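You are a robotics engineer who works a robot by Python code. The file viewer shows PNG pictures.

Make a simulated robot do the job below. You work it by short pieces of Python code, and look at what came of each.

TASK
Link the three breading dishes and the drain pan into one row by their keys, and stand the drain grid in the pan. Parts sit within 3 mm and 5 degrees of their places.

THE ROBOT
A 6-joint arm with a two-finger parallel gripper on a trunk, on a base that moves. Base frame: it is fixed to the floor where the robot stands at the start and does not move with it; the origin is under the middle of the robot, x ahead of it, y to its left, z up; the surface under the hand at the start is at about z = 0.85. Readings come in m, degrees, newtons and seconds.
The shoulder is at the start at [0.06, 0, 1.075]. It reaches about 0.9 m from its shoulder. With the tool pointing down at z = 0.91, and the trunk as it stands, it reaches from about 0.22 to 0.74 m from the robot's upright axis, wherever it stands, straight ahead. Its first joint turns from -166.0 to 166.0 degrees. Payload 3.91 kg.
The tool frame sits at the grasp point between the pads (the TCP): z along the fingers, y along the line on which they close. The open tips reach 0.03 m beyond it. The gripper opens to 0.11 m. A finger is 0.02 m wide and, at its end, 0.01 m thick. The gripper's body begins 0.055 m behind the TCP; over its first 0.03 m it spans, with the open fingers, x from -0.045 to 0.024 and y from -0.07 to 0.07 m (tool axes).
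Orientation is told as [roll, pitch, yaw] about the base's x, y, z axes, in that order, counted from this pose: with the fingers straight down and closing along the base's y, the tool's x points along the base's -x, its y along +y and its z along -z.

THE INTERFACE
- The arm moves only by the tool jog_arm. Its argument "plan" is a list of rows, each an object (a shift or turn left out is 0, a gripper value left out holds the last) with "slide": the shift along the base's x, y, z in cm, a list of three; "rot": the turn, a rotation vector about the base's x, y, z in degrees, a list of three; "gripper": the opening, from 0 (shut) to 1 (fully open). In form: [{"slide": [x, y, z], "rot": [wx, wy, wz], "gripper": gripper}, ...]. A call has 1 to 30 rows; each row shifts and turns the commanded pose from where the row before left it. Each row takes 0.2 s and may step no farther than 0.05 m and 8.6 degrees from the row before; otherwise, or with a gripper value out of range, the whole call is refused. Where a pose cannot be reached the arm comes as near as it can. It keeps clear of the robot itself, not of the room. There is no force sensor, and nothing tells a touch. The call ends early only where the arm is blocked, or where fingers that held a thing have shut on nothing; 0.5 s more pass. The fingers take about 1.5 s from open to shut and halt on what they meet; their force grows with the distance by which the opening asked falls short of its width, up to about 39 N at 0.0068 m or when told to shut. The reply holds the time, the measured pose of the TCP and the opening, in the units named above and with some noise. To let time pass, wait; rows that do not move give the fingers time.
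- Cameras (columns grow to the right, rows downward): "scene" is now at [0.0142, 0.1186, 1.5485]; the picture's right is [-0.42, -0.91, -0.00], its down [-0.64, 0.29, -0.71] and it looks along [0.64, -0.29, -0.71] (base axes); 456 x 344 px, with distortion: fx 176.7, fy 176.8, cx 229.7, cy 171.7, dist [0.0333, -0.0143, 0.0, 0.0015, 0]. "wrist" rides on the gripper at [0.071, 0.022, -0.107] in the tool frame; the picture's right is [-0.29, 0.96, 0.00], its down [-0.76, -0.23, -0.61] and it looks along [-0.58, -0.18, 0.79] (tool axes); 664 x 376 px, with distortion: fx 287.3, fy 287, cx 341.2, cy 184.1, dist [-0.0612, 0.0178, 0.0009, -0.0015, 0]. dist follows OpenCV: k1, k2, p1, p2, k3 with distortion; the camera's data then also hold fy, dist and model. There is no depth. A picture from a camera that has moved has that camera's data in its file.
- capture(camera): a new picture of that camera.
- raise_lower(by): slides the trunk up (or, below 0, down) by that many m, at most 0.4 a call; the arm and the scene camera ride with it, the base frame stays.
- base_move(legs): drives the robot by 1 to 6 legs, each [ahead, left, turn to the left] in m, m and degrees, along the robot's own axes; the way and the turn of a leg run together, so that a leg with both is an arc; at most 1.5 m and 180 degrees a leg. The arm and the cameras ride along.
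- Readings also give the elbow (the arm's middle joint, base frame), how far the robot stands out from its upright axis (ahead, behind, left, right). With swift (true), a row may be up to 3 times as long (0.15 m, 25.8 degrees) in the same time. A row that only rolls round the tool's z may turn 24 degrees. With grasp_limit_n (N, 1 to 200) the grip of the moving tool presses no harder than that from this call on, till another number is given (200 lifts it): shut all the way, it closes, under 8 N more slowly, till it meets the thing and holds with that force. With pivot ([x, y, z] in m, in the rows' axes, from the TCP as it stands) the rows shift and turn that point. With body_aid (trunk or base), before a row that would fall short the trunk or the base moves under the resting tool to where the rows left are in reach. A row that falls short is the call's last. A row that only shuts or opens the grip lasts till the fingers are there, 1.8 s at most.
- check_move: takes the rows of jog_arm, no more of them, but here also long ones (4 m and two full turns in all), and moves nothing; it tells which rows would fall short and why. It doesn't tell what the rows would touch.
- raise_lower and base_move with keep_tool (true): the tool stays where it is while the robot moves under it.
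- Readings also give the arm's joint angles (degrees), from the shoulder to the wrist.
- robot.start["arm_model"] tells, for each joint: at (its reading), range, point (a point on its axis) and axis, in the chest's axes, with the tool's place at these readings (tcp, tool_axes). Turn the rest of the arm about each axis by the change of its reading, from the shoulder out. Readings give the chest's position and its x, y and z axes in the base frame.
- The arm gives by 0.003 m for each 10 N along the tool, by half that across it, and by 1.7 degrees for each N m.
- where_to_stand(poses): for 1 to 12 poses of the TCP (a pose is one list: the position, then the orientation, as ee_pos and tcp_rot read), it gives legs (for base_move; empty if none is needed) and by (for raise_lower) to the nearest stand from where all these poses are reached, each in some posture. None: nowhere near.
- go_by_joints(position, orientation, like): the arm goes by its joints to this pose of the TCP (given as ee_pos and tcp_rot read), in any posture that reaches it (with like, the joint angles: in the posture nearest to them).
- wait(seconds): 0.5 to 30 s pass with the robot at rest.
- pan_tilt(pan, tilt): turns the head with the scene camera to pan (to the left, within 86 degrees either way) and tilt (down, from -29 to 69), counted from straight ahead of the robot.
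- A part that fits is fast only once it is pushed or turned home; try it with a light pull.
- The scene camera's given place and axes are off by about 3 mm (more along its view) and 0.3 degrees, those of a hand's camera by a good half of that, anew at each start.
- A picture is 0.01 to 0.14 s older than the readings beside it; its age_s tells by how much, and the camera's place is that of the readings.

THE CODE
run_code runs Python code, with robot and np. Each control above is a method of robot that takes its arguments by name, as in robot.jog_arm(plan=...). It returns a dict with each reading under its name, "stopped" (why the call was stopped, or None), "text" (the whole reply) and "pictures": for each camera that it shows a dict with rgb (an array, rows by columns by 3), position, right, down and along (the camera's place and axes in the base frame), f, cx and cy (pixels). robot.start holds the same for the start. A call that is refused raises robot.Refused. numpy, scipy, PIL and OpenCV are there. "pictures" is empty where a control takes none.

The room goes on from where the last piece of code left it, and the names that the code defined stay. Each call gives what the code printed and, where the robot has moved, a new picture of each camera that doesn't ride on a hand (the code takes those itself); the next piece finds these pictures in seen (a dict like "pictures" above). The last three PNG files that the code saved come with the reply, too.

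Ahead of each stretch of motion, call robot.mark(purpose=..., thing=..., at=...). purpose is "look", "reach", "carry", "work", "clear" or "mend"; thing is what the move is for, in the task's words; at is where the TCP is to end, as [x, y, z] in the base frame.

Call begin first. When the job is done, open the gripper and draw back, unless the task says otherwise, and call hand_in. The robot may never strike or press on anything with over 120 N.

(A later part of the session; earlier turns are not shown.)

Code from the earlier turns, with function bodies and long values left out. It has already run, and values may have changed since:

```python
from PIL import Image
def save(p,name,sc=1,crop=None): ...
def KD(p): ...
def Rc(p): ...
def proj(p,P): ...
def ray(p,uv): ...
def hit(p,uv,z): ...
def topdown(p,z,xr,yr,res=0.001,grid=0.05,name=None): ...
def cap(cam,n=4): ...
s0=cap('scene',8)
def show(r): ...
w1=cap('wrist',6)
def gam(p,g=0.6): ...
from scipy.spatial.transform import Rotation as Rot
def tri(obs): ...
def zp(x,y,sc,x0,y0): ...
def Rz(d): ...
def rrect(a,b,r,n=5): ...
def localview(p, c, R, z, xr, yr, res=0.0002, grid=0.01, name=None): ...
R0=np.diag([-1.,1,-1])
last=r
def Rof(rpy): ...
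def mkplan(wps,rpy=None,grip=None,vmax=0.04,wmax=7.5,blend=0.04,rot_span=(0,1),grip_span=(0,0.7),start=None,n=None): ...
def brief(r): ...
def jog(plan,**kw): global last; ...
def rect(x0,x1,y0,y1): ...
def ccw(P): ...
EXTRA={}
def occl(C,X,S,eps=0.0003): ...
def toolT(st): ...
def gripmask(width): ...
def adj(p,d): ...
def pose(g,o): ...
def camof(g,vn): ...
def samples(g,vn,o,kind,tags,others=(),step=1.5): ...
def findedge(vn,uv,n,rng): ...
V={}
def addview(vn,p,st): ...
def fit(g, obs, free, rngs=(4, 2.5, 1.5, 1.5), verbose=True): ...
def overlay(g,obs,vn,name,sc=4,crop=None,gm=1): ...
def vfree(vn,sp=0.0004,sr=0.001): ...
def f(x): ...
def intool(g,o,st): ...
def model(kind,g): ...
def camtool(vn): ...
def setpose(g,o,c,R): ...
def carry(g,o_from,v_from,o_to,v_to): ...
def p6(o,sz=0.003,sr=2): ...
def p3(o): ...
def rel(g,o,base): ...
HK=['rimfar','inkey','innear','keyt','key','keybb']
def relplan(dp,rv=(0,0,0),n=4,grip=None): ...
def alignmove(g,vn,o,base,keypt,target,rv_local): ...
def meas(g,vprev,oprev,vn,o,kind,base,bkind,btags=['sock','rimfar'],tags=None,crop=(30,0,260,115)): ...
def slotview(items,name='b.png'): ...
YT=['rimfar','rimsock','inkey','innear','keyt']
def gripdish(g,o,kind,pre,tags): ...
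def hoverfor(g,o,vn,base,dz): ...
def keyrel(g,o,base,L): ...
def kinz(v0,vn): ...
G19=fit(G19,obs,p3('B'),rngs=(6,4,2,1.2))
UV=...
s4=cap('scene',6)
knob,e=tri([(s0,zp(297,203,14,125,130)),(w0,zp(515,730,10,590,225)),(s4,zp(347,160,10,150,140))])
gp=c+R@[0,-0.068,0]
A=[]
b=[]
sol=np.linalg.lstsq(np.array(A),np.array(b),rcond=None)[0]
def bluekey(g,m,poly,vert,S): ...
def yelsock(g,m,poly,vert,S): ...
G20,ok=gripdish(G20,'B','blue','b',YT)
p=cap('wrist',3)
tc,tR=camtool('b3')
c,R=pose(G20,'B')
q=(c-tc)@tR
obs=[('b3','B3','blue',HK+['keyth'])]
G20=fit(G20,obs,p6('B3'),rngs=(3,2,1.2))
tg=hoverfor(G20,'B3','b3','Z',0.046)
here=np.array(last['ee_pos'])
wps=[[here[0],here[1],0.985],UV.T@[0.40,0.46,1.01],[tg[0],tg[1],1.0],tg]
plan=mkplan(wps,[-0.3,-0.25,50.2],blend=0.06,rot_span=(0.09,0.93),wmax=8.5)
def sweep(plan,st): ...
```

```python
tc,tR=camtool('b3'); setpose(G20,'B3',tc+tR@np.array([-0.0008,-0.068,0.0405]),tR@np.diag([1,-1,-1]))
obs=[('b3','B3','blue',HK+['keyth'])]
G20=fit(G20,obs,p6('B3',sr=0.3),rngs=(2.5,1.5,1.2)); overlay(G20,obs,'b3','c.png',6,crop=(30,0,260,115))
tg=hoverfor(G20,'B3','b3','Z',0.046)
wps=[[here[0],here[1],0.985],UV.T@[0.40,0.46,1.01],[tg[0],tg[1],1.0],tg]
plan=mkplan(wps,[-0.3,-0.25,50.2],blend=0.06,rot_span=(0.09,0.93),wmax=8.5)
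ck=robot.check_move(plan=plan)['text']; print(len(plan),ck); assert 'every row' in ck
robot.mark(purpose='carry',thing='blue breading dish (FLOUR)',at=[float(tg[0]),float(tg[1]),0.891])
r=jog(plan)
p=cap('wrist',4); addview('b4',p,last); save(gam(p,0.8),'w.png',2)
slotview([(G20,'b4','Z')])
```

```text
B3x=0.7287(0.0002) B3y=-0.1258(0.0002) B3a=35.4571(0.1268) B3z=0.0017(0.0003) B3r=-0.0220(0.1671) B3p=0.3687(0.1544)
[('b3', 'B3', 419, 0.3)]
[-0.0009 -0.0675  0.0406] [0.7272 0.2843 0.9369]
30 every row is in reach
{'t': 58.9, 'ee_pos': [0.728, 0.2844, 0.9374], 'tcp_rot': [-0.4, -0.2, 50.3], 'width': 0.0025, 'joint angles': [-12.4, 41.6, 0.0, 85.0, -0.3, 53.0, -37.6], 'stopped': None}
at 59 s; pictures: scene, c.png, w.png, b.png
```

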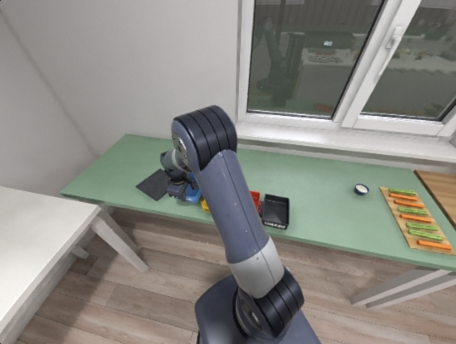

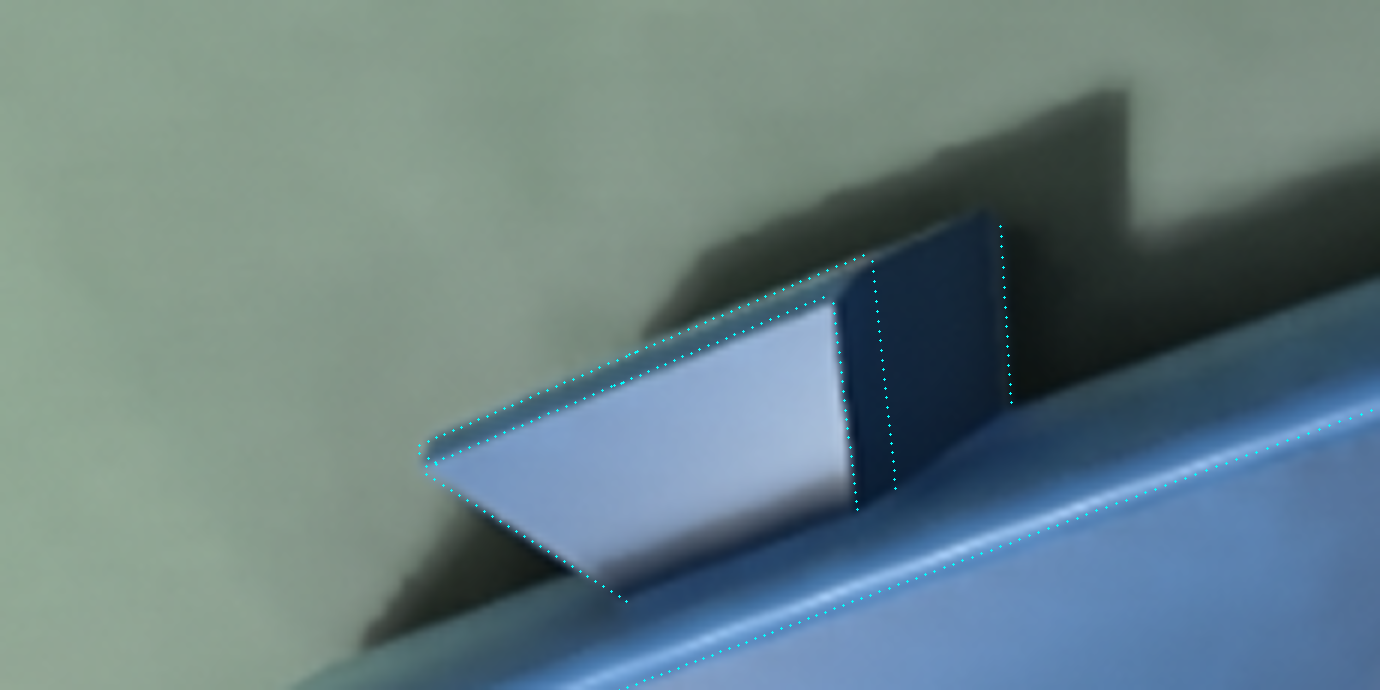

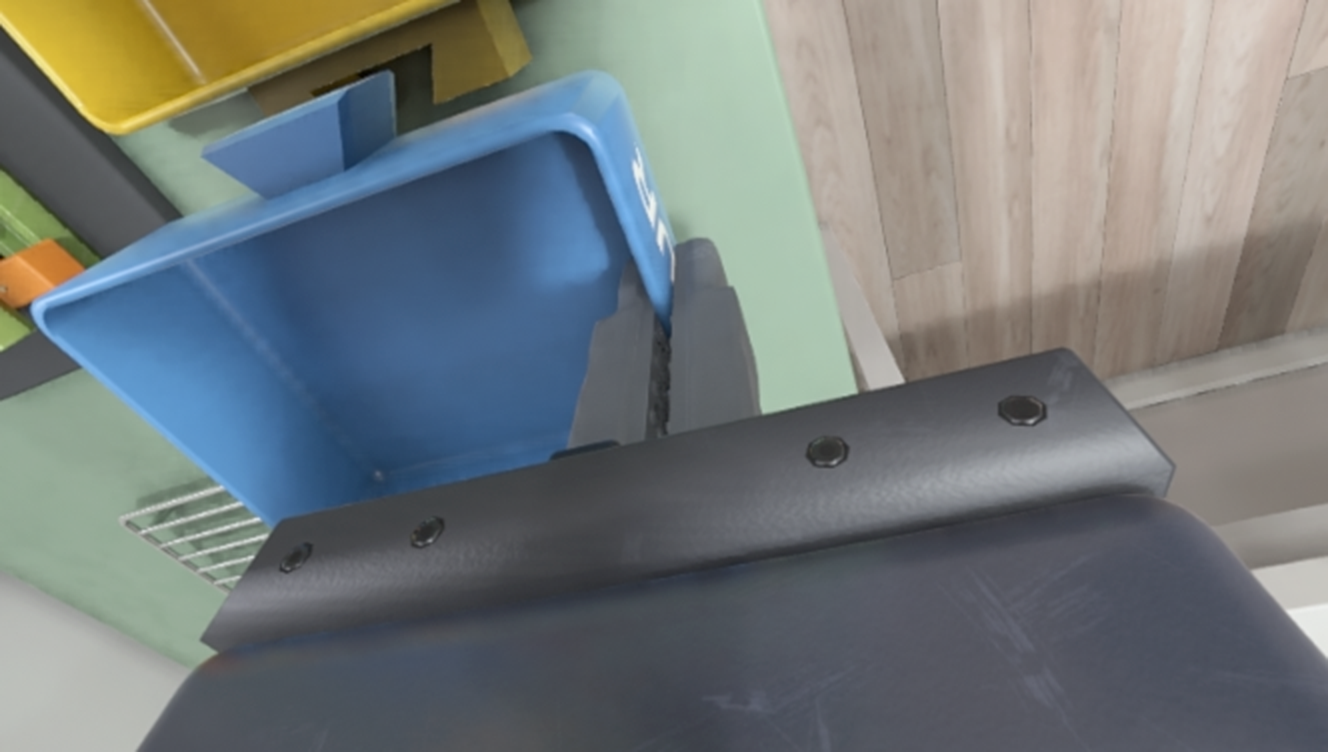

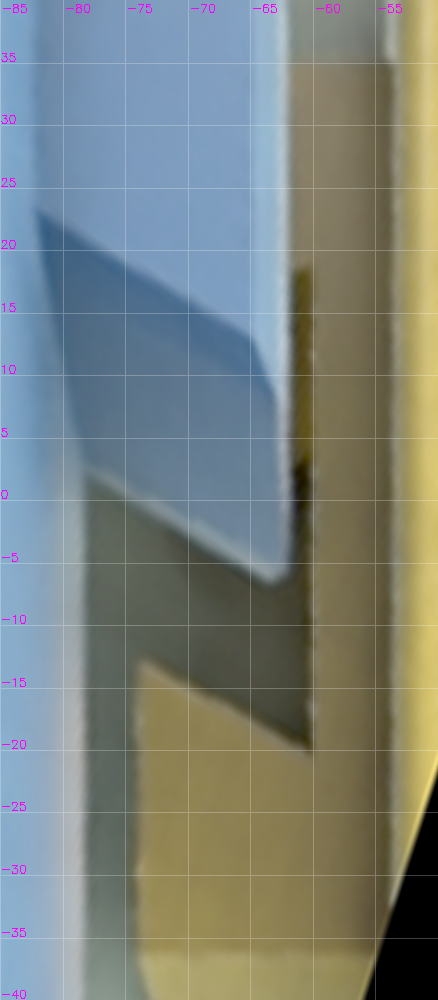

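```python
G21=dict(G20); c,R=pose(G21,'Z'); c=c+R@[0.0013,-0.0006,0]; G21.update(Zx=c[0],Zy=c[1],En=0.0121,Ew=0.020,bh=0.0198,bn=0.0116)
carry(G21,'B3','b3','B4','b4'); G21['B4a']-=0.6
BK=['rimfar','inkey','innear','keyt','key','keybb']
obs=[('b4','B4','blue',BK),('b4','Z','yellow',['sock','sockback','rimfar'],[('B4','blue')])]
G21=fit(G21,obs,dict(**p6('B4',sr=0.5),**p3('Z'),Zz=0.0007,**{k:0.0004 for k in ['bh','bn','bl','En','Ew','Eo','Ed']}),rngs=(2.5,1.5,1.2))
overlay(G21,obs,'b4','a.png',6,crop=(50,0,280,115),gm=0.7)
keyrel(G21,'B4','Z',G21['bl']); print(-G21['a']-G21['Eb'],kinz('b3','b4'))
```

```text
B4x=0.7786(0.0003) B4y=0.2415(0.0003) B4a=230.5684(0.1497) B4z=0.0505(0.0004) B4r=-0.4901(0.2120) B4p=-0.6879(0.2027) Zx=0.6948(0.0004) Zy=0.1401(0.0003) Za=230.1127(0.3010) Zz=-0.0001(0.0006) bh=0.0198(0.0001) bn=0.0115(0.0001) bl=0.0146(0.0002) En=0.0121(0.0002) Ew=0.0198(0.0002) Eo=0.0357(0.0002) Ed=0.0208(0.0002)
[('b4', 'B4', 377, 0.22), ('b4', 'Z', 114, 0.11)]
rot [-0.4901 -0.6879  0.4557] key [-0.0623 -0.0001  0.0514]
-0.06149697763050836 (np.float64(0.04731897189691155), np.float64(0.04710776463153458))
at 59 s; pictures: a.png
```

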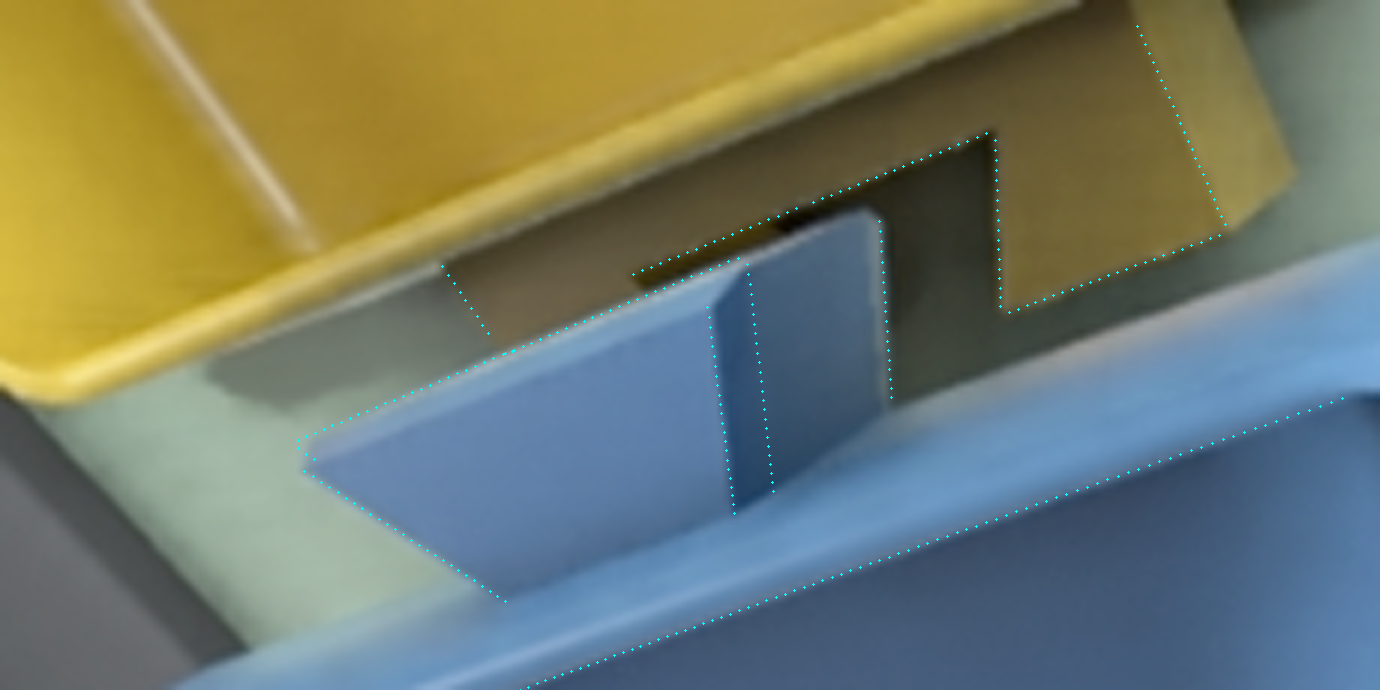

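```python
cZ,RZ=pose(G21,'Z')
tc,tR=camtool('b4'); arm=tR@np.array([0.065,-0.068,0.040]); rv=np.array([0,0,-0.2])
dp=RZ@[0.0001,-0.0022,-0.0155]-np.cross(np.radians(rv),arm)
r=jog(relplan(dp,rv,3))
G22=meas(G21,'b4','B4','b5','B5','blue','Z','yellow',btags=['sock','sockback','rimfar'],tags=BK)
keyrel(G22,'B5','Z',G21['bl']); print(kinz('b3','b5'))
slotview([(G21,'b4','Z'),(G22,'b5','Z')])
```

```text
{'t': 59.9, 'ee_pos': [0.7281, 0.2853, 0.9218], 'tcp_rot': [-0.4, -0.1, 50.3], 'width': 0.0025, 'joint angles': [-12.7, 43.1, 0.0, 85.6, -0.3, 50.9, -37.4], 'stopped': None}
B5x=0.7795(0.0003) B5y=0.2443(0.0002) B5a=230.6154(0.1297) B5z=0.0352(0.0004) B5r=-0.5152(0.2037) B5p=-0.5535(0.1598) Zx=0.6974(0.0002) Zy=0.1416(0.0002) Za=229.9320(0.1988) Zz=-0.0003(0.0003)
[('b5', 'B5', 376, 0.19), ('b5', 'Z', 128, 0.1)]
rel [-0.1315 -0.0033  0.0355] [-0.5152 -0.5535  0.6835] key [-0.0624 -0.0025  0.0362]
rot [-0.5152 -0.5535  0.6835] key [-0.0623 -0.0025  0.0362]
(np.float64(0.031804274710942125), np.float64(0.03136075669081998))
at 60 s; pictures: scene, a.png, w.png, b.png
```

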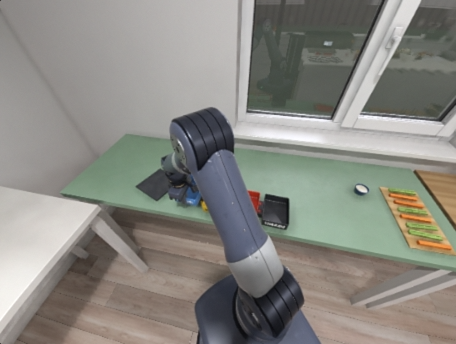

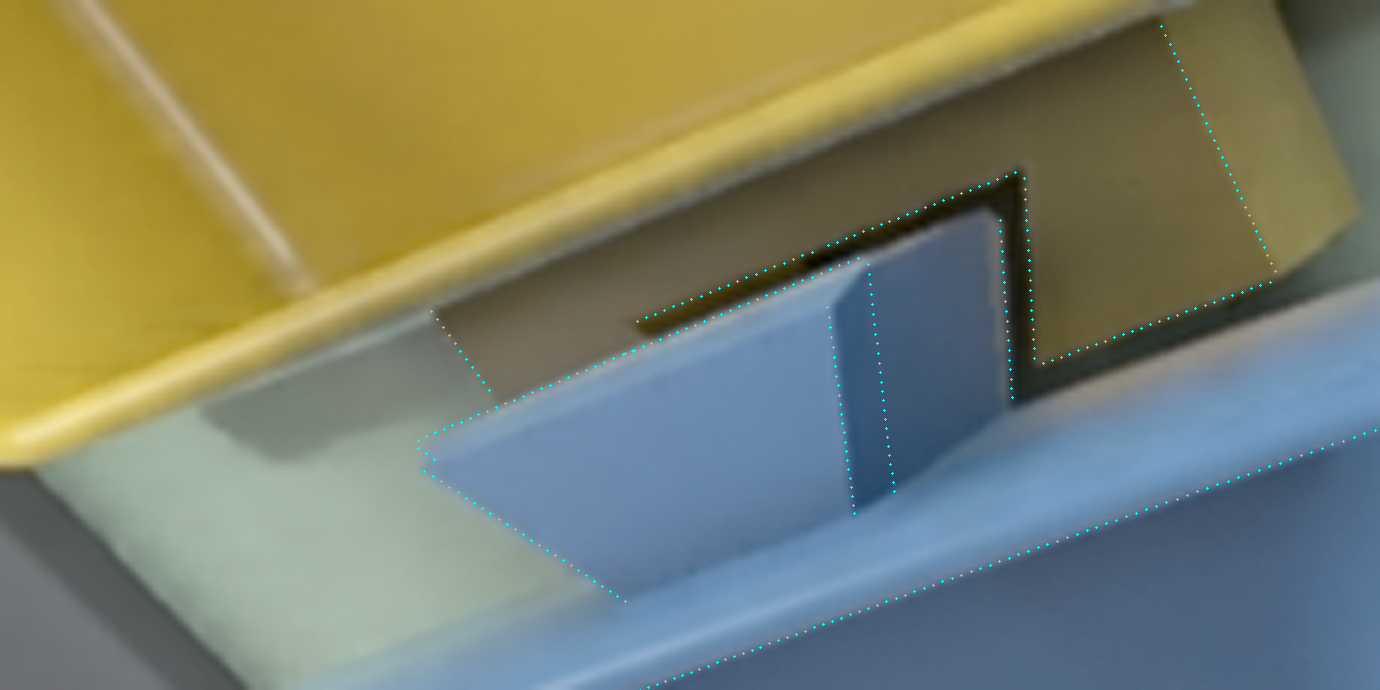

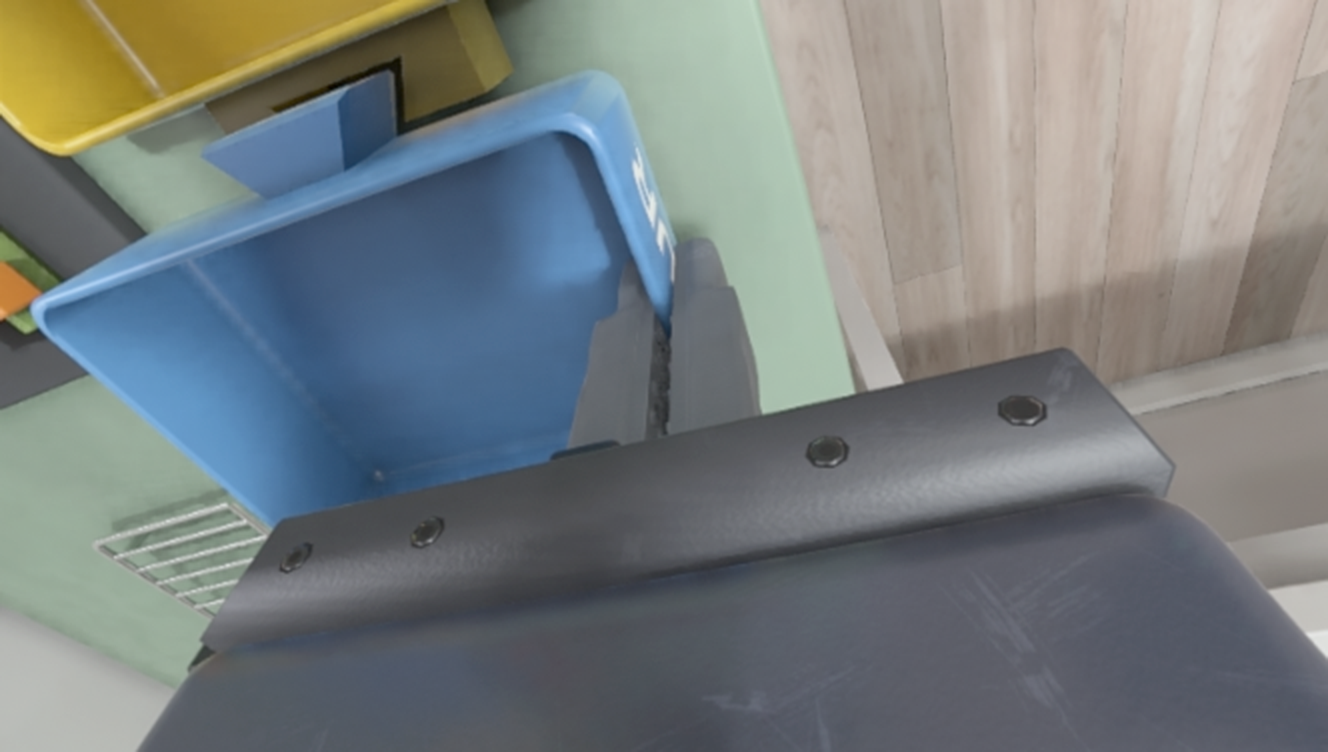

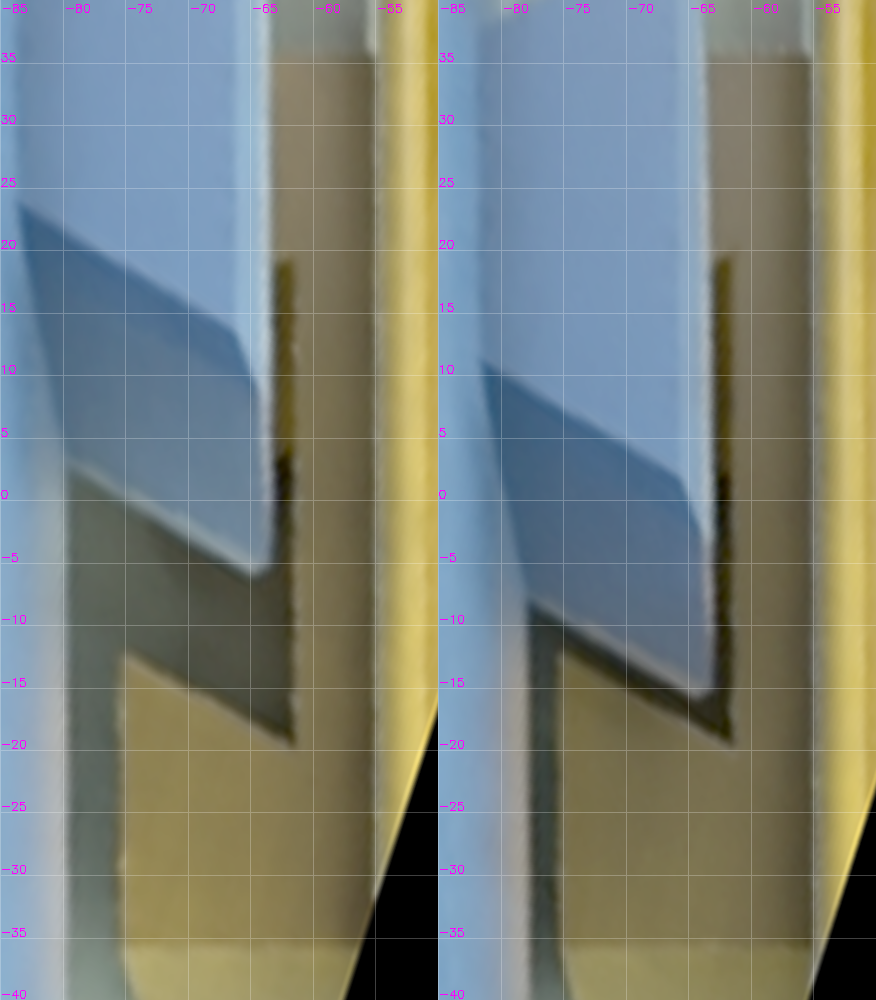

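```python
robot.mark(purpose='work',thing='blue breading dish (FLOUR), key into the yellow dish',at=[0.728,0.284,0.889])
r=jog(relplan(RZ@[0.0008,0.0006,-0.001],n=1)+relplan([0,0,-0.0075],n=3))
G23=meas(G22,'b5','B5','b6','B6','blue','Z','yellow',btags=['sock','sockback','rimfar'],tags=BK)
print(kinz('b3','b6'))
```

```text
{'t': 61.8, 'ee_pos': [0.7253, 0.2856, 0.9129], 'tcp_rot': [-0.6, 0.0, 50.1], 'width': 0.0025, 'joint angles': [-12.7, 44.1, 0.0, 85.9, -0.6, 49.7, -37.1], 'stopped': None}
B6x=0.7770(0.0006) B6y=0.2430(0.0007) B6a=230.4649(0.1450) B6z=0.0277(0.0010) B6r=-1.4528(0.5734) B6p=-0.0861(0.3507) Zx=0.6977(0.0033) Zy=0.1413(0.0039) Za=229.9664(0.7796) Zz=-0.0007(0.0003)
[('b6', 'B6', 371, 0.18), ('b6', 'Z', 39, 0.14)]
rel [-0.1289 -0.0047  0.0285] [-1.4528 -0.0861  0.4985] key [-0.0598 -0.0041  0.0286]
(np.float64(0.022762517974311912), np.float64(0.022857631084747674))
at 62 s; pictures: scene, a.png, w.png
```

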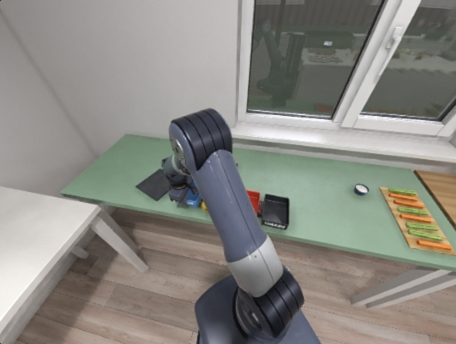

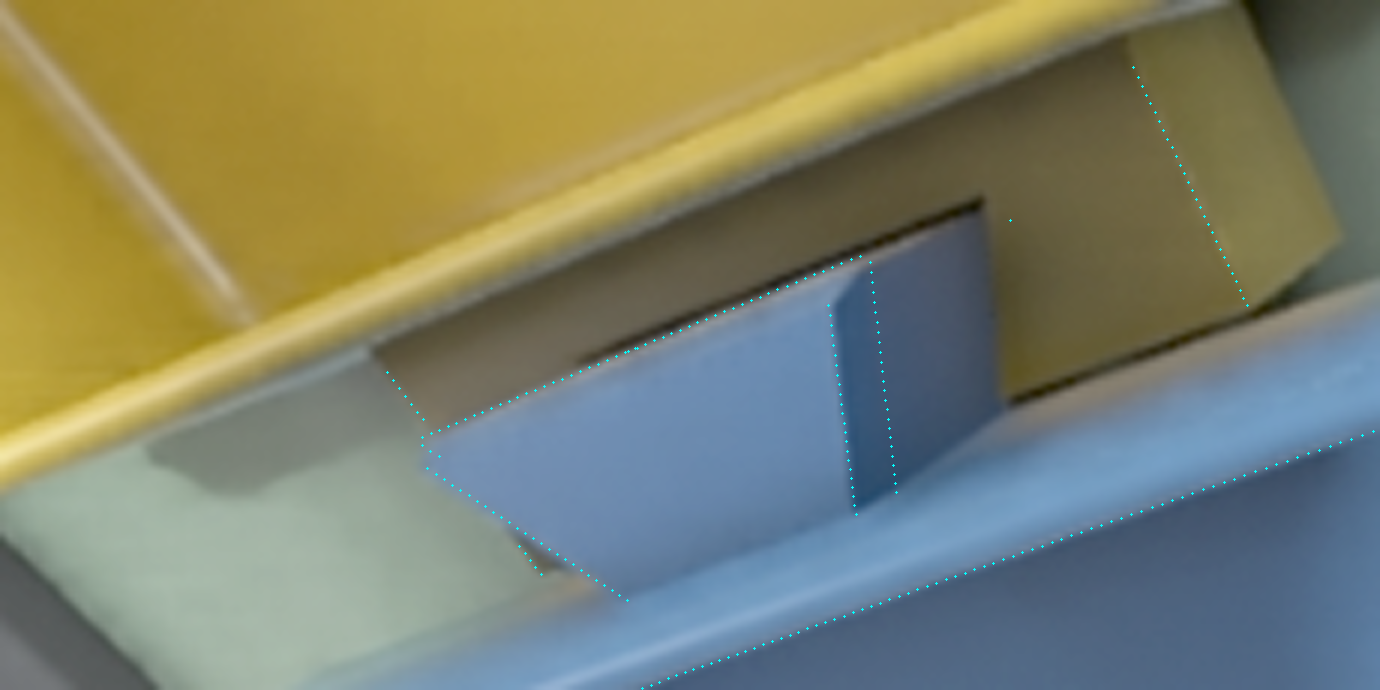

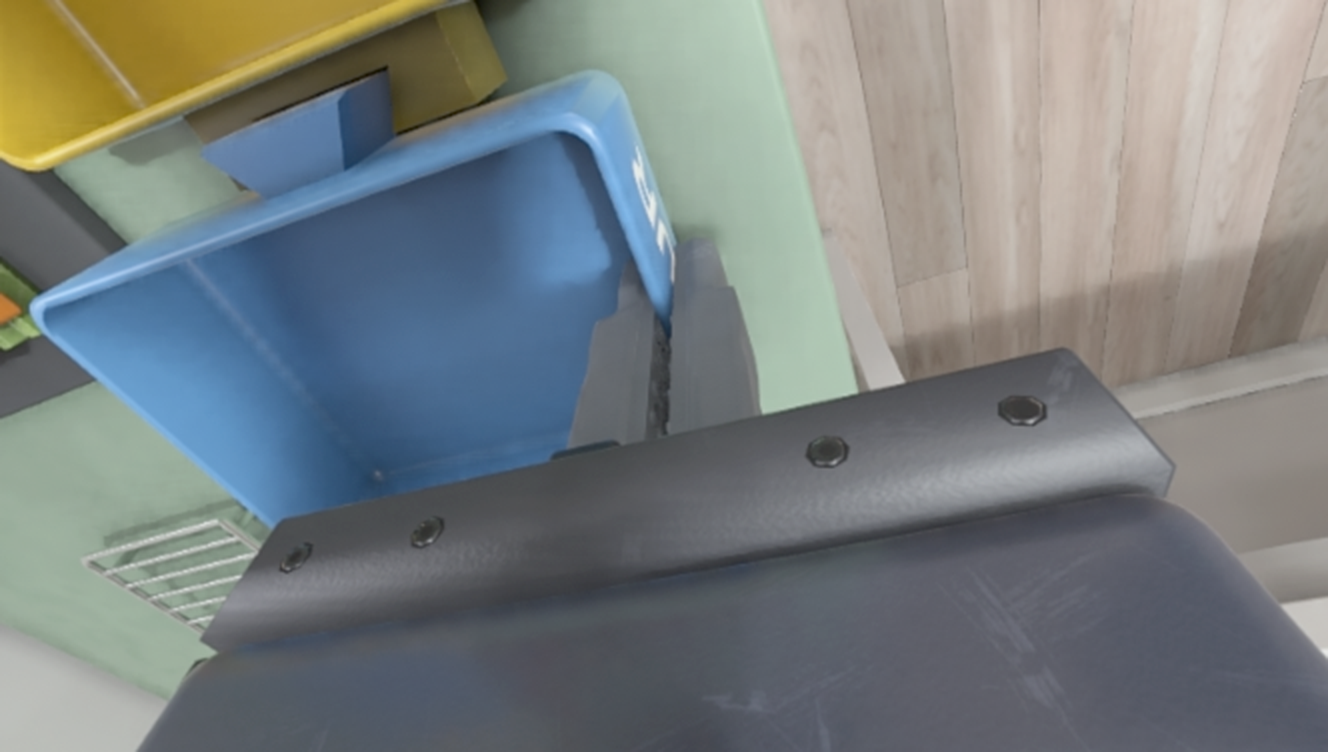

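```python
r=jog(relplan([0,0,-0.026],n=6)+[{'slide':[0,0,0]},{'slide':[0,0,0.32]}]+relplan(RZ@[-0.003,0,0],n=2))
p=cap('wrist',4); addview('b7',p,last); save(p,'w.png',2); save(p,'a.png',6,(30,0,260,115)); print(kinz('b3','b7'))
kc=np.array([knob[0],knob[1],0.849])
ims=[localview(q,kc,Rz(-36.4),0.016,(-0.09,0.09),(-0.1,0.1),res=0.0004,grid=0.02) for q in (camof(G22,'b7'),camof(G22,'b4'),camof(G22,'w0'),s4)]
Image.fromarray(np.vstack([np.hstack(ims[:2]),np.hstack(ims[2:])])).save('b.png')
```

```text
{'t': 64.1, 'ee_pos': [0.7269, 0.286, 0.8903], 'tcp_rot': [-0.3, -0.1, 49.8], 'width': 0.0025, 'joint angles': [-12.7, 46.8, 0.0, 85.9, -0.2, 47.0, -36.9], 'stopped': None}
(np.float64(-9.510941361005193e-05), np.float64(-0.00024381423393822312))
at 64 s; pictures: scene, w.png, a.png, b.png
```

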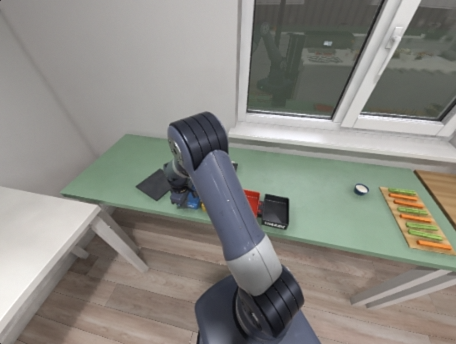

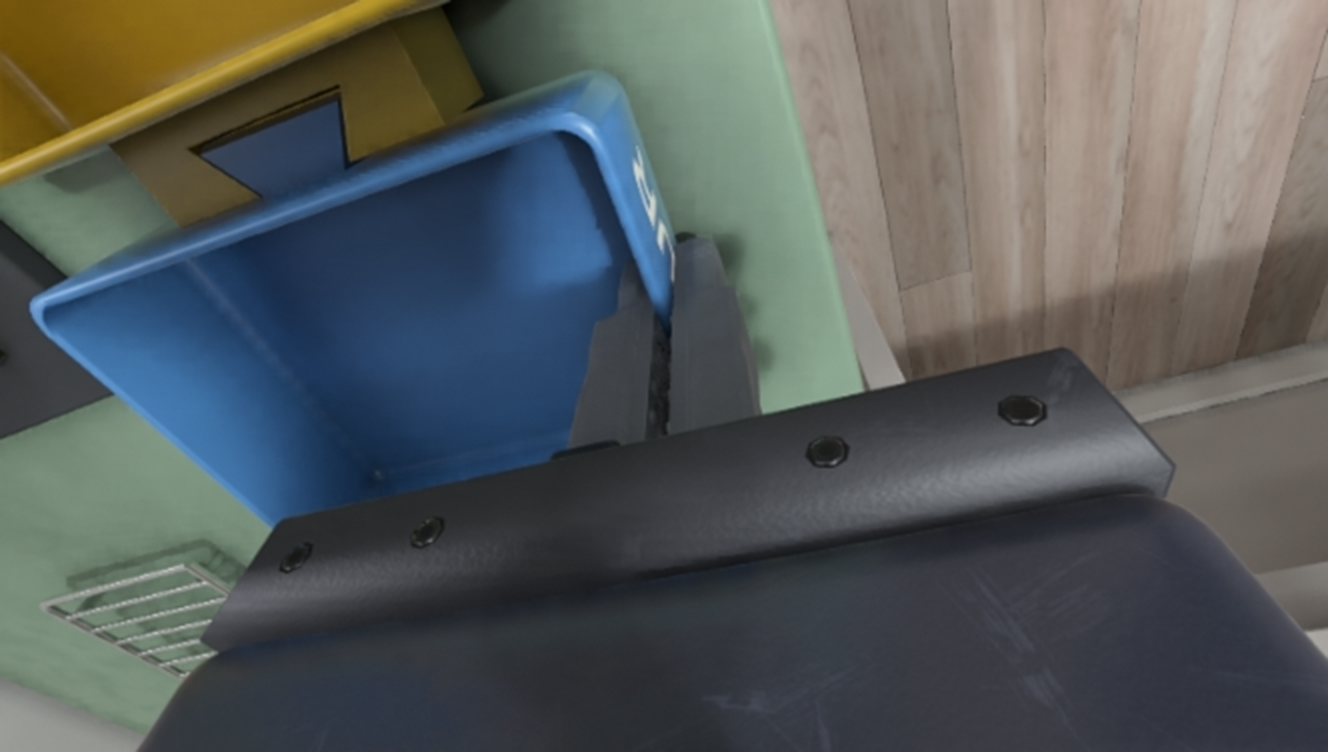

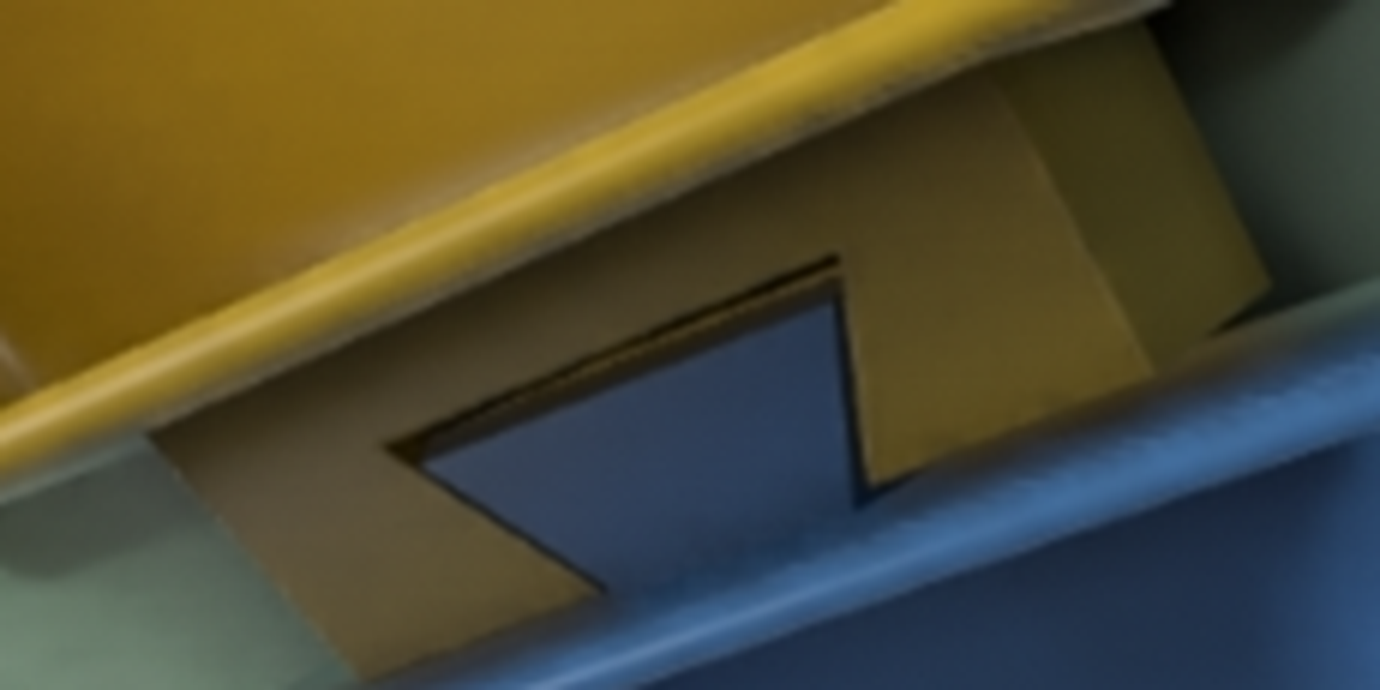

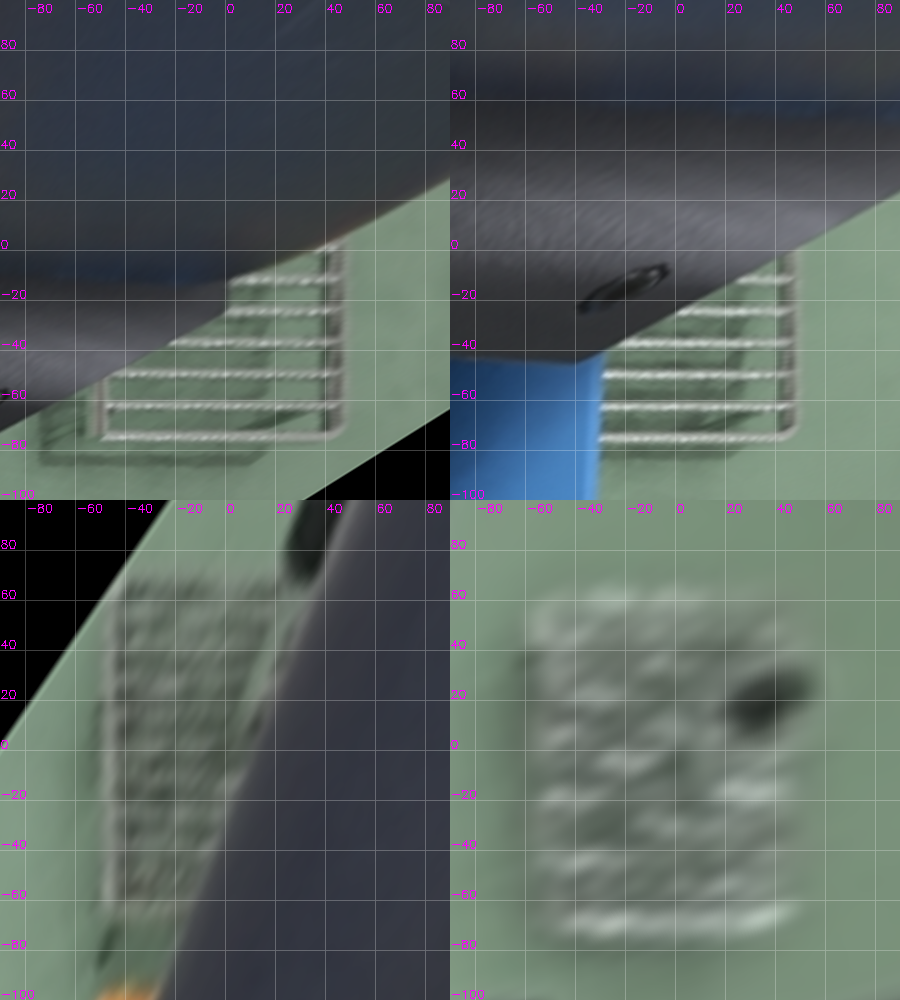

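```python
here=np.array(last['ee_pos'])
robot.mark(purpose='clear',thing='blue breading dish (FLOUR)',at=[float(here[0]),float(here[1]),1.0])
r=jog([{'gripper':0.38}]+relplan([0,0,0.11],n=5))
gc=UV.T@[0.704,0.776,0.9]; print(gc)
robot.mark(purpose='reach',thing='drain grid',at=[float(gc[0]),float(gc[1]),0.91])
leg=UV.T@[0.017,0.205,0]
last=robot.base_move(legs=[[float(leg[0]),float(leg[1]),0]]); print(last['text'])
p=cap('wrist',4); addview('g0',p,last); save(p,'w.png',2)
s5=cap('scene',6); u=proj(s5,gc)[0].astype(int); save(s5,'s.png',10,(u[0]-50,u[1]-25,u[0]+50,u[1]+45))
```

```text
{'t': 66.4, 'ee_pos': [0.7288, 0.2875, 1.0002], 'tcp_rot': [-0.3, -0.1, 50.2], 'width': 0.0415, 'joint angles': [-12.8, 35.9, 0.0, 81.5, -0.2, 62.3, -37.4], 'stopped': None}
[1.0271 0.2068 0.9   ]
t: 68.2
ee_pos: [0.8632, 0.444, 0.9994]
tcp_rot: [-0.3, 0.0, 50.3]
width: 0.0415
joint angles: [-12.8, 36.0, 0.0, 81.4, -0.2, 62.3, -37.4]
elbow: [0.5865, 0.3821, 1.3862]
trunk travel left (down, up): [-0.515, 0.075]
robot x, y, heading: [0.3387, 0.3356, 0.3]
stands out: [0.582, 0.296, 0.296, 0.296]
chest position: [0.3411, 0.3398, 1.0747]
chest axes: [[1.0, 0.0013, -0.0009], [-0.0013, 1.0, -0.0008], [0.0009, 0.0008, 1.0]]
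head pan, tilt: [-24.6, 45.0]
at 68 s; pictures: scene, w.png, s.png
```

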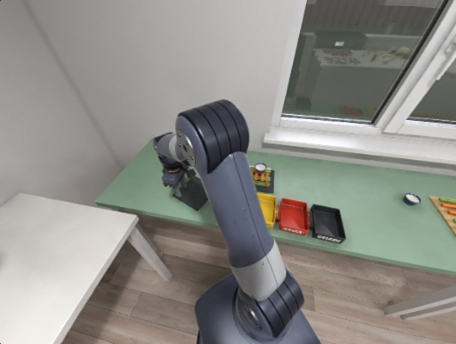

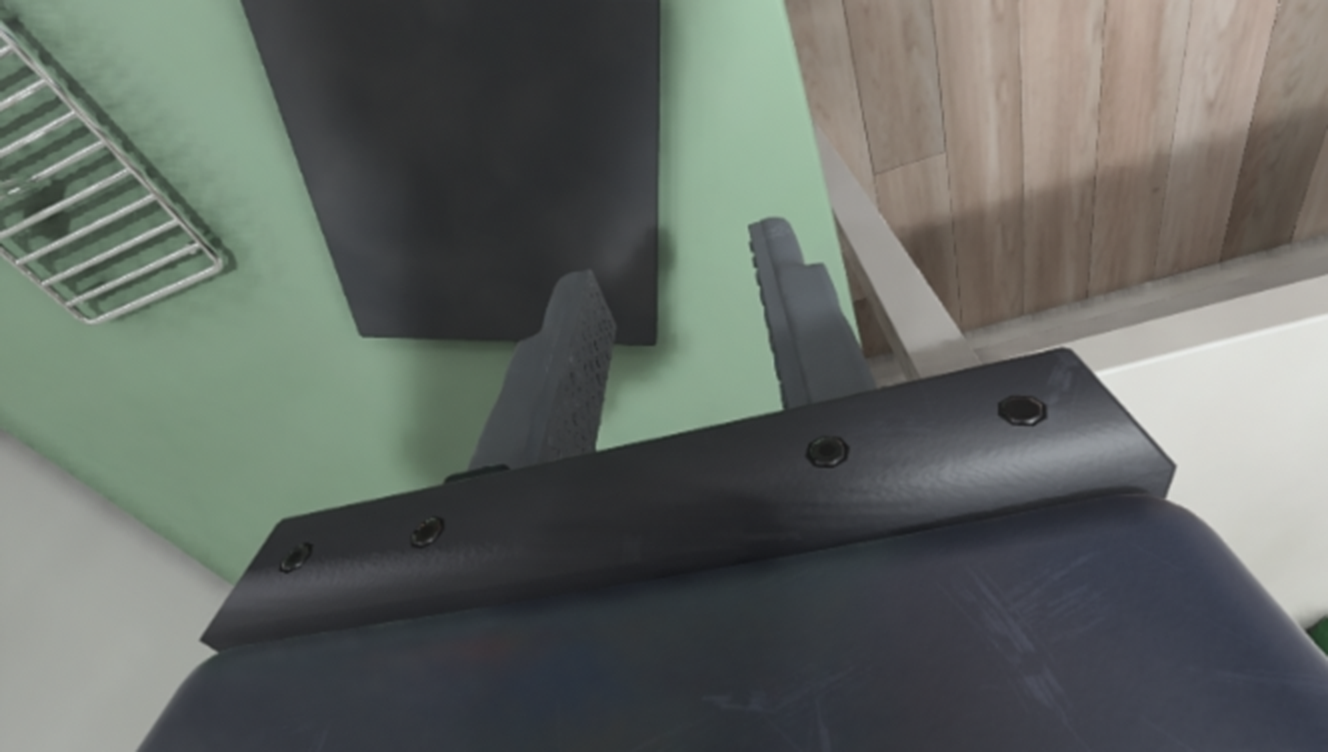

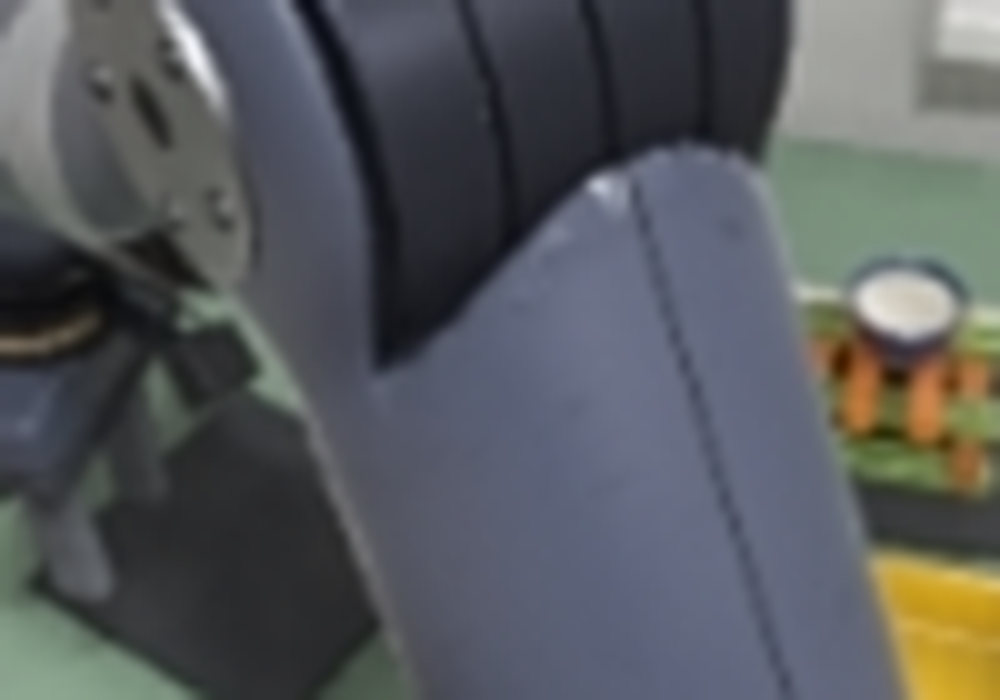

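```python
plan=mkplan([[gc[0],gc[1],0.972]],[0,0,53.6],grip=0.5)
ck=robot.check_move(plan=plan)['text']; print(len(plan),ck); assert 'every row' in ck
r=jog(plan)
p=cap('wrist',4); addview('g1',p,last); save(p,'w.png',2)
gcc=np.array([gc[0],gc[1],0.849])
a=localview(camof(G22,'g1'),gcc,Rz(233.6),0.016,(-0.08,0.08),(-0.07,0.07),res=0.00025); b=localview(camof(G22,'g0'),gcc,Rz(233.6),0.016,(-0.08,0.08),(-0.07,0.07),res=0.00025)
Image.fromarray(np.hstack([a,b])).save('a.png'); save(gam(p,0.7),'b.png',6,(230,10,420,200))
```

```text
10 every row is in reach
{'t': 70.6, 'ee_pos': [1.0276, 0.2069, 0.9721], 'tcp_rot': [0.3, -0.1, 53.5], 'width': 0.0537, 'joint angles': [12.0, 64.2, 0.0, 34.8, 0.1, 81.2, -65.5], 'stopped': None}
at 71 s; pictures: scene, w.png, a.png, b.png
```

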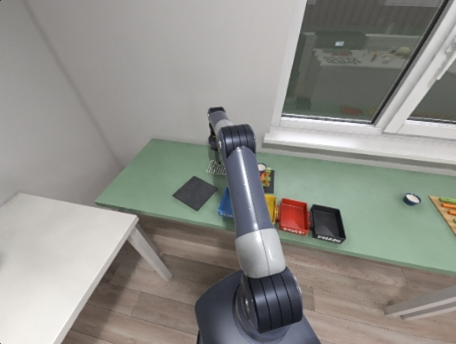

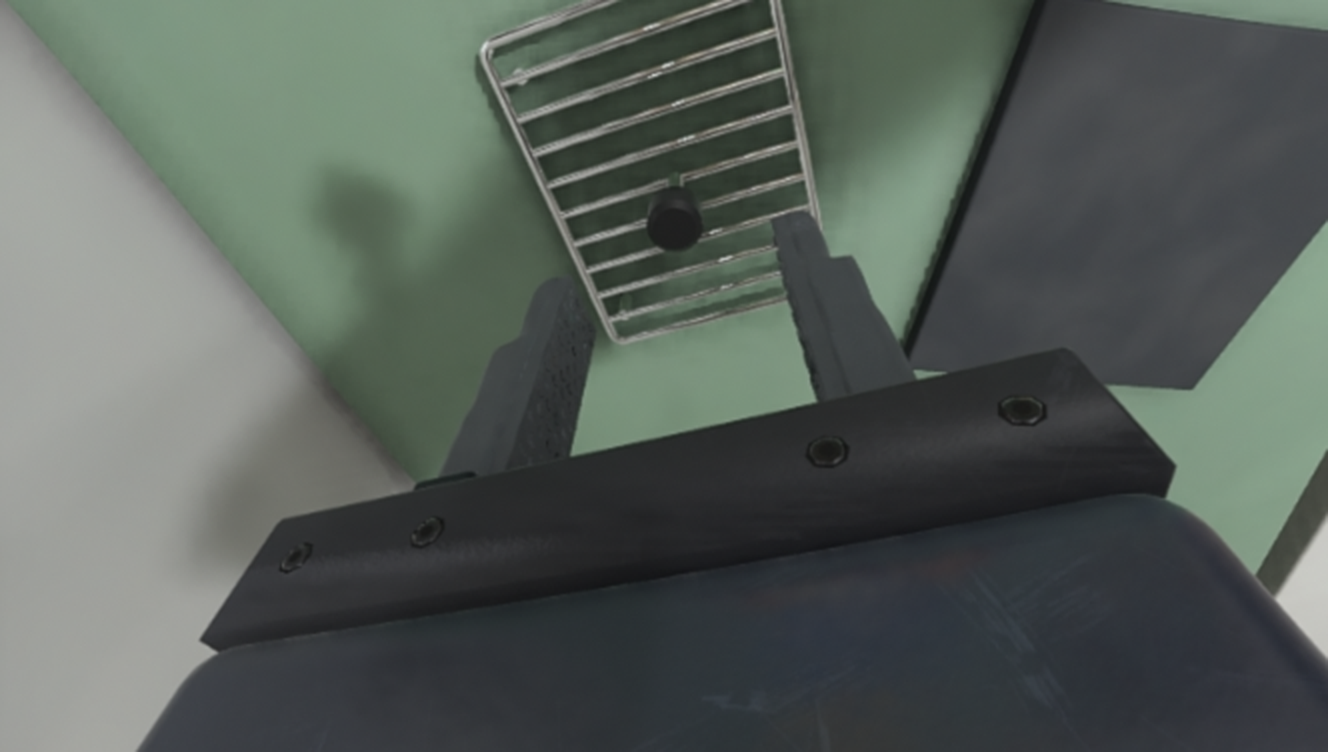

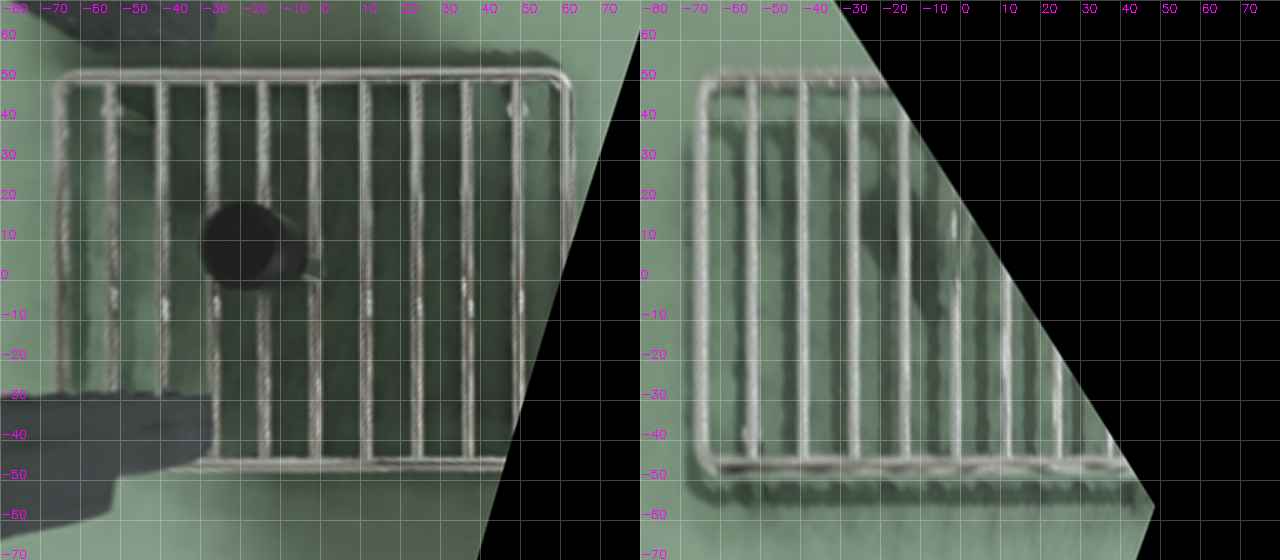

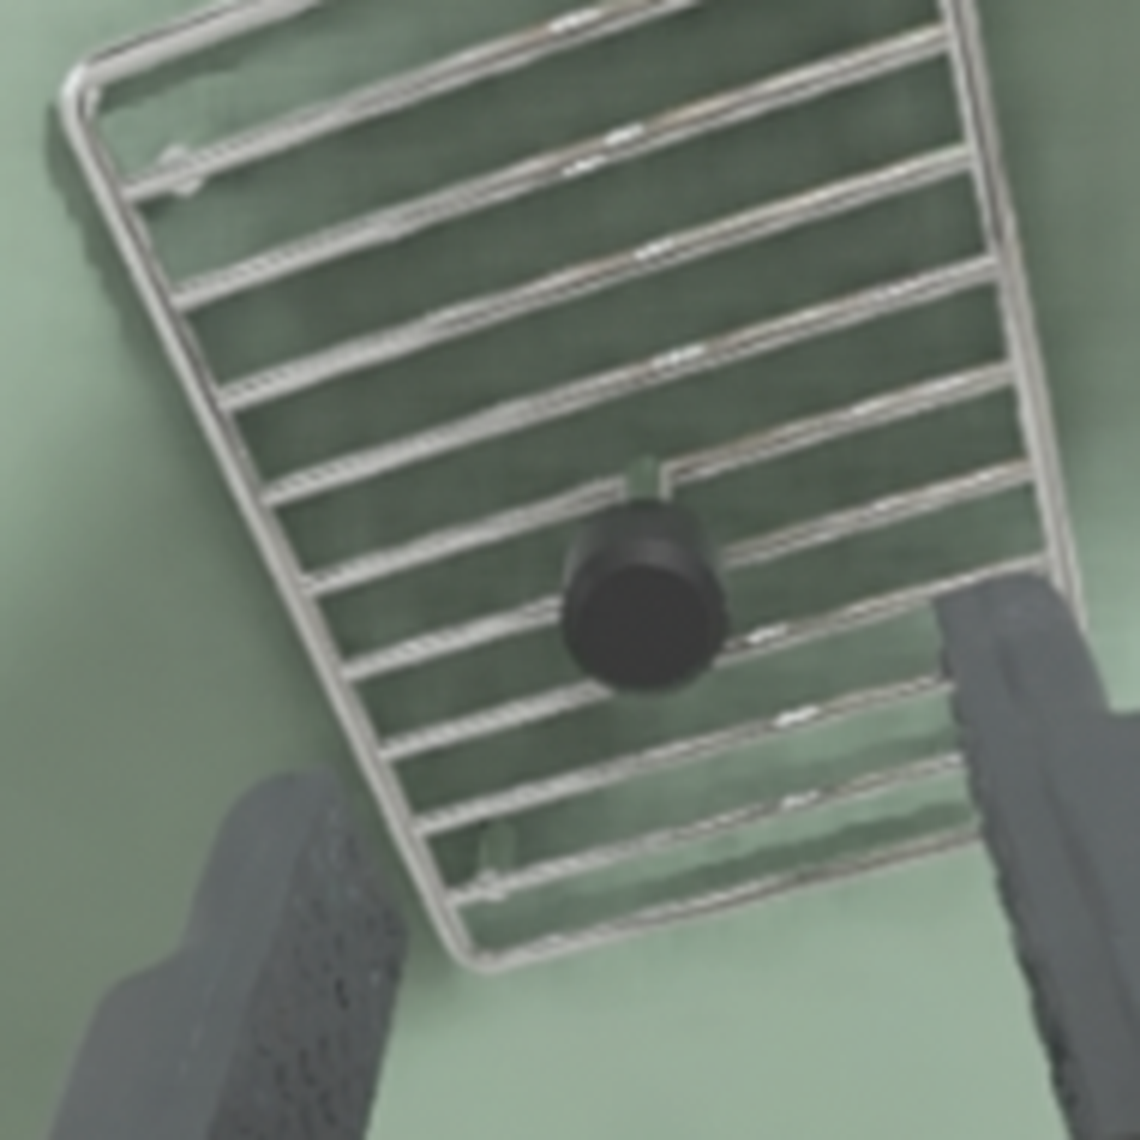

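```python
g2=gcc+Rz(233.6)@[-0.0018,0.0025,0]; print(g2)
robot.mark(purpose='reach',thing='drain grid',at=[float(g2[0]),float(g2[1]),0.912])
r=jog(mkplan([[g2[0],g2[1],0.936]],[0,0,53.85],vmax=0.02,grip=0.40))
p=cap('wrist',1); addview('g2',p,last)
uv=np.round(proj(p,[[g2[0],g2[1],0.908]])).astype(int)[0]; col=p['rgb'][uv[1]-4:uv[1]+5,uv[0]-4:uv[0]+5].max(); print(col)
if col<70 and not r['stopped']:
    r=jog(relplan([0,0,-0.024],n=3)+[{'gripper':0.0}])
    p=cap('wrist',3); addview('g3',p,last)
save(p,'w.png',2)
def toolview(vn,z,gm=0.8,res=0.00015):
    tc,tR=camtool(vn); return localview(gam(camof(G22,vn),gm),tc,tR@np.diag([1,-1,-1]),z,(-0.07,0.08),(-0.07,0.07),res=res)
if 'g3' in V:
    print(camtool('g3')[0]); Image.fromarray(toolview('g3',0.865-camtool('g3')[0][2])).save('a.png')
```

```text
[1.0302 0.2068 0.849 ]
{'t': 71.5, 'ee_pos': [1.0309, 0.2076, 0.9352], 'tcp_rot': [-0.3, 0.0, 54.0], 'width': 0.0436, 'joint angles': [11.9, 66.5, 0.0, 36.7, -0.1, 76.6, -65.8], 'stopped': None}
29
{'t': 73.1, 'ee_pos': [1.03, 0.2057, 0.913], 'tcp_rot': [-0.2, 0.0, 54.0], 'width': 0.0171, 'joint angles': [11.9, 68.2, 0.0, 37.4, -0.1, 74.2, -65.8], 'stopped': None}
[1.0303 0.2066 0.9128]
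at 73 s; pictures: scene, w.png, a.png
```

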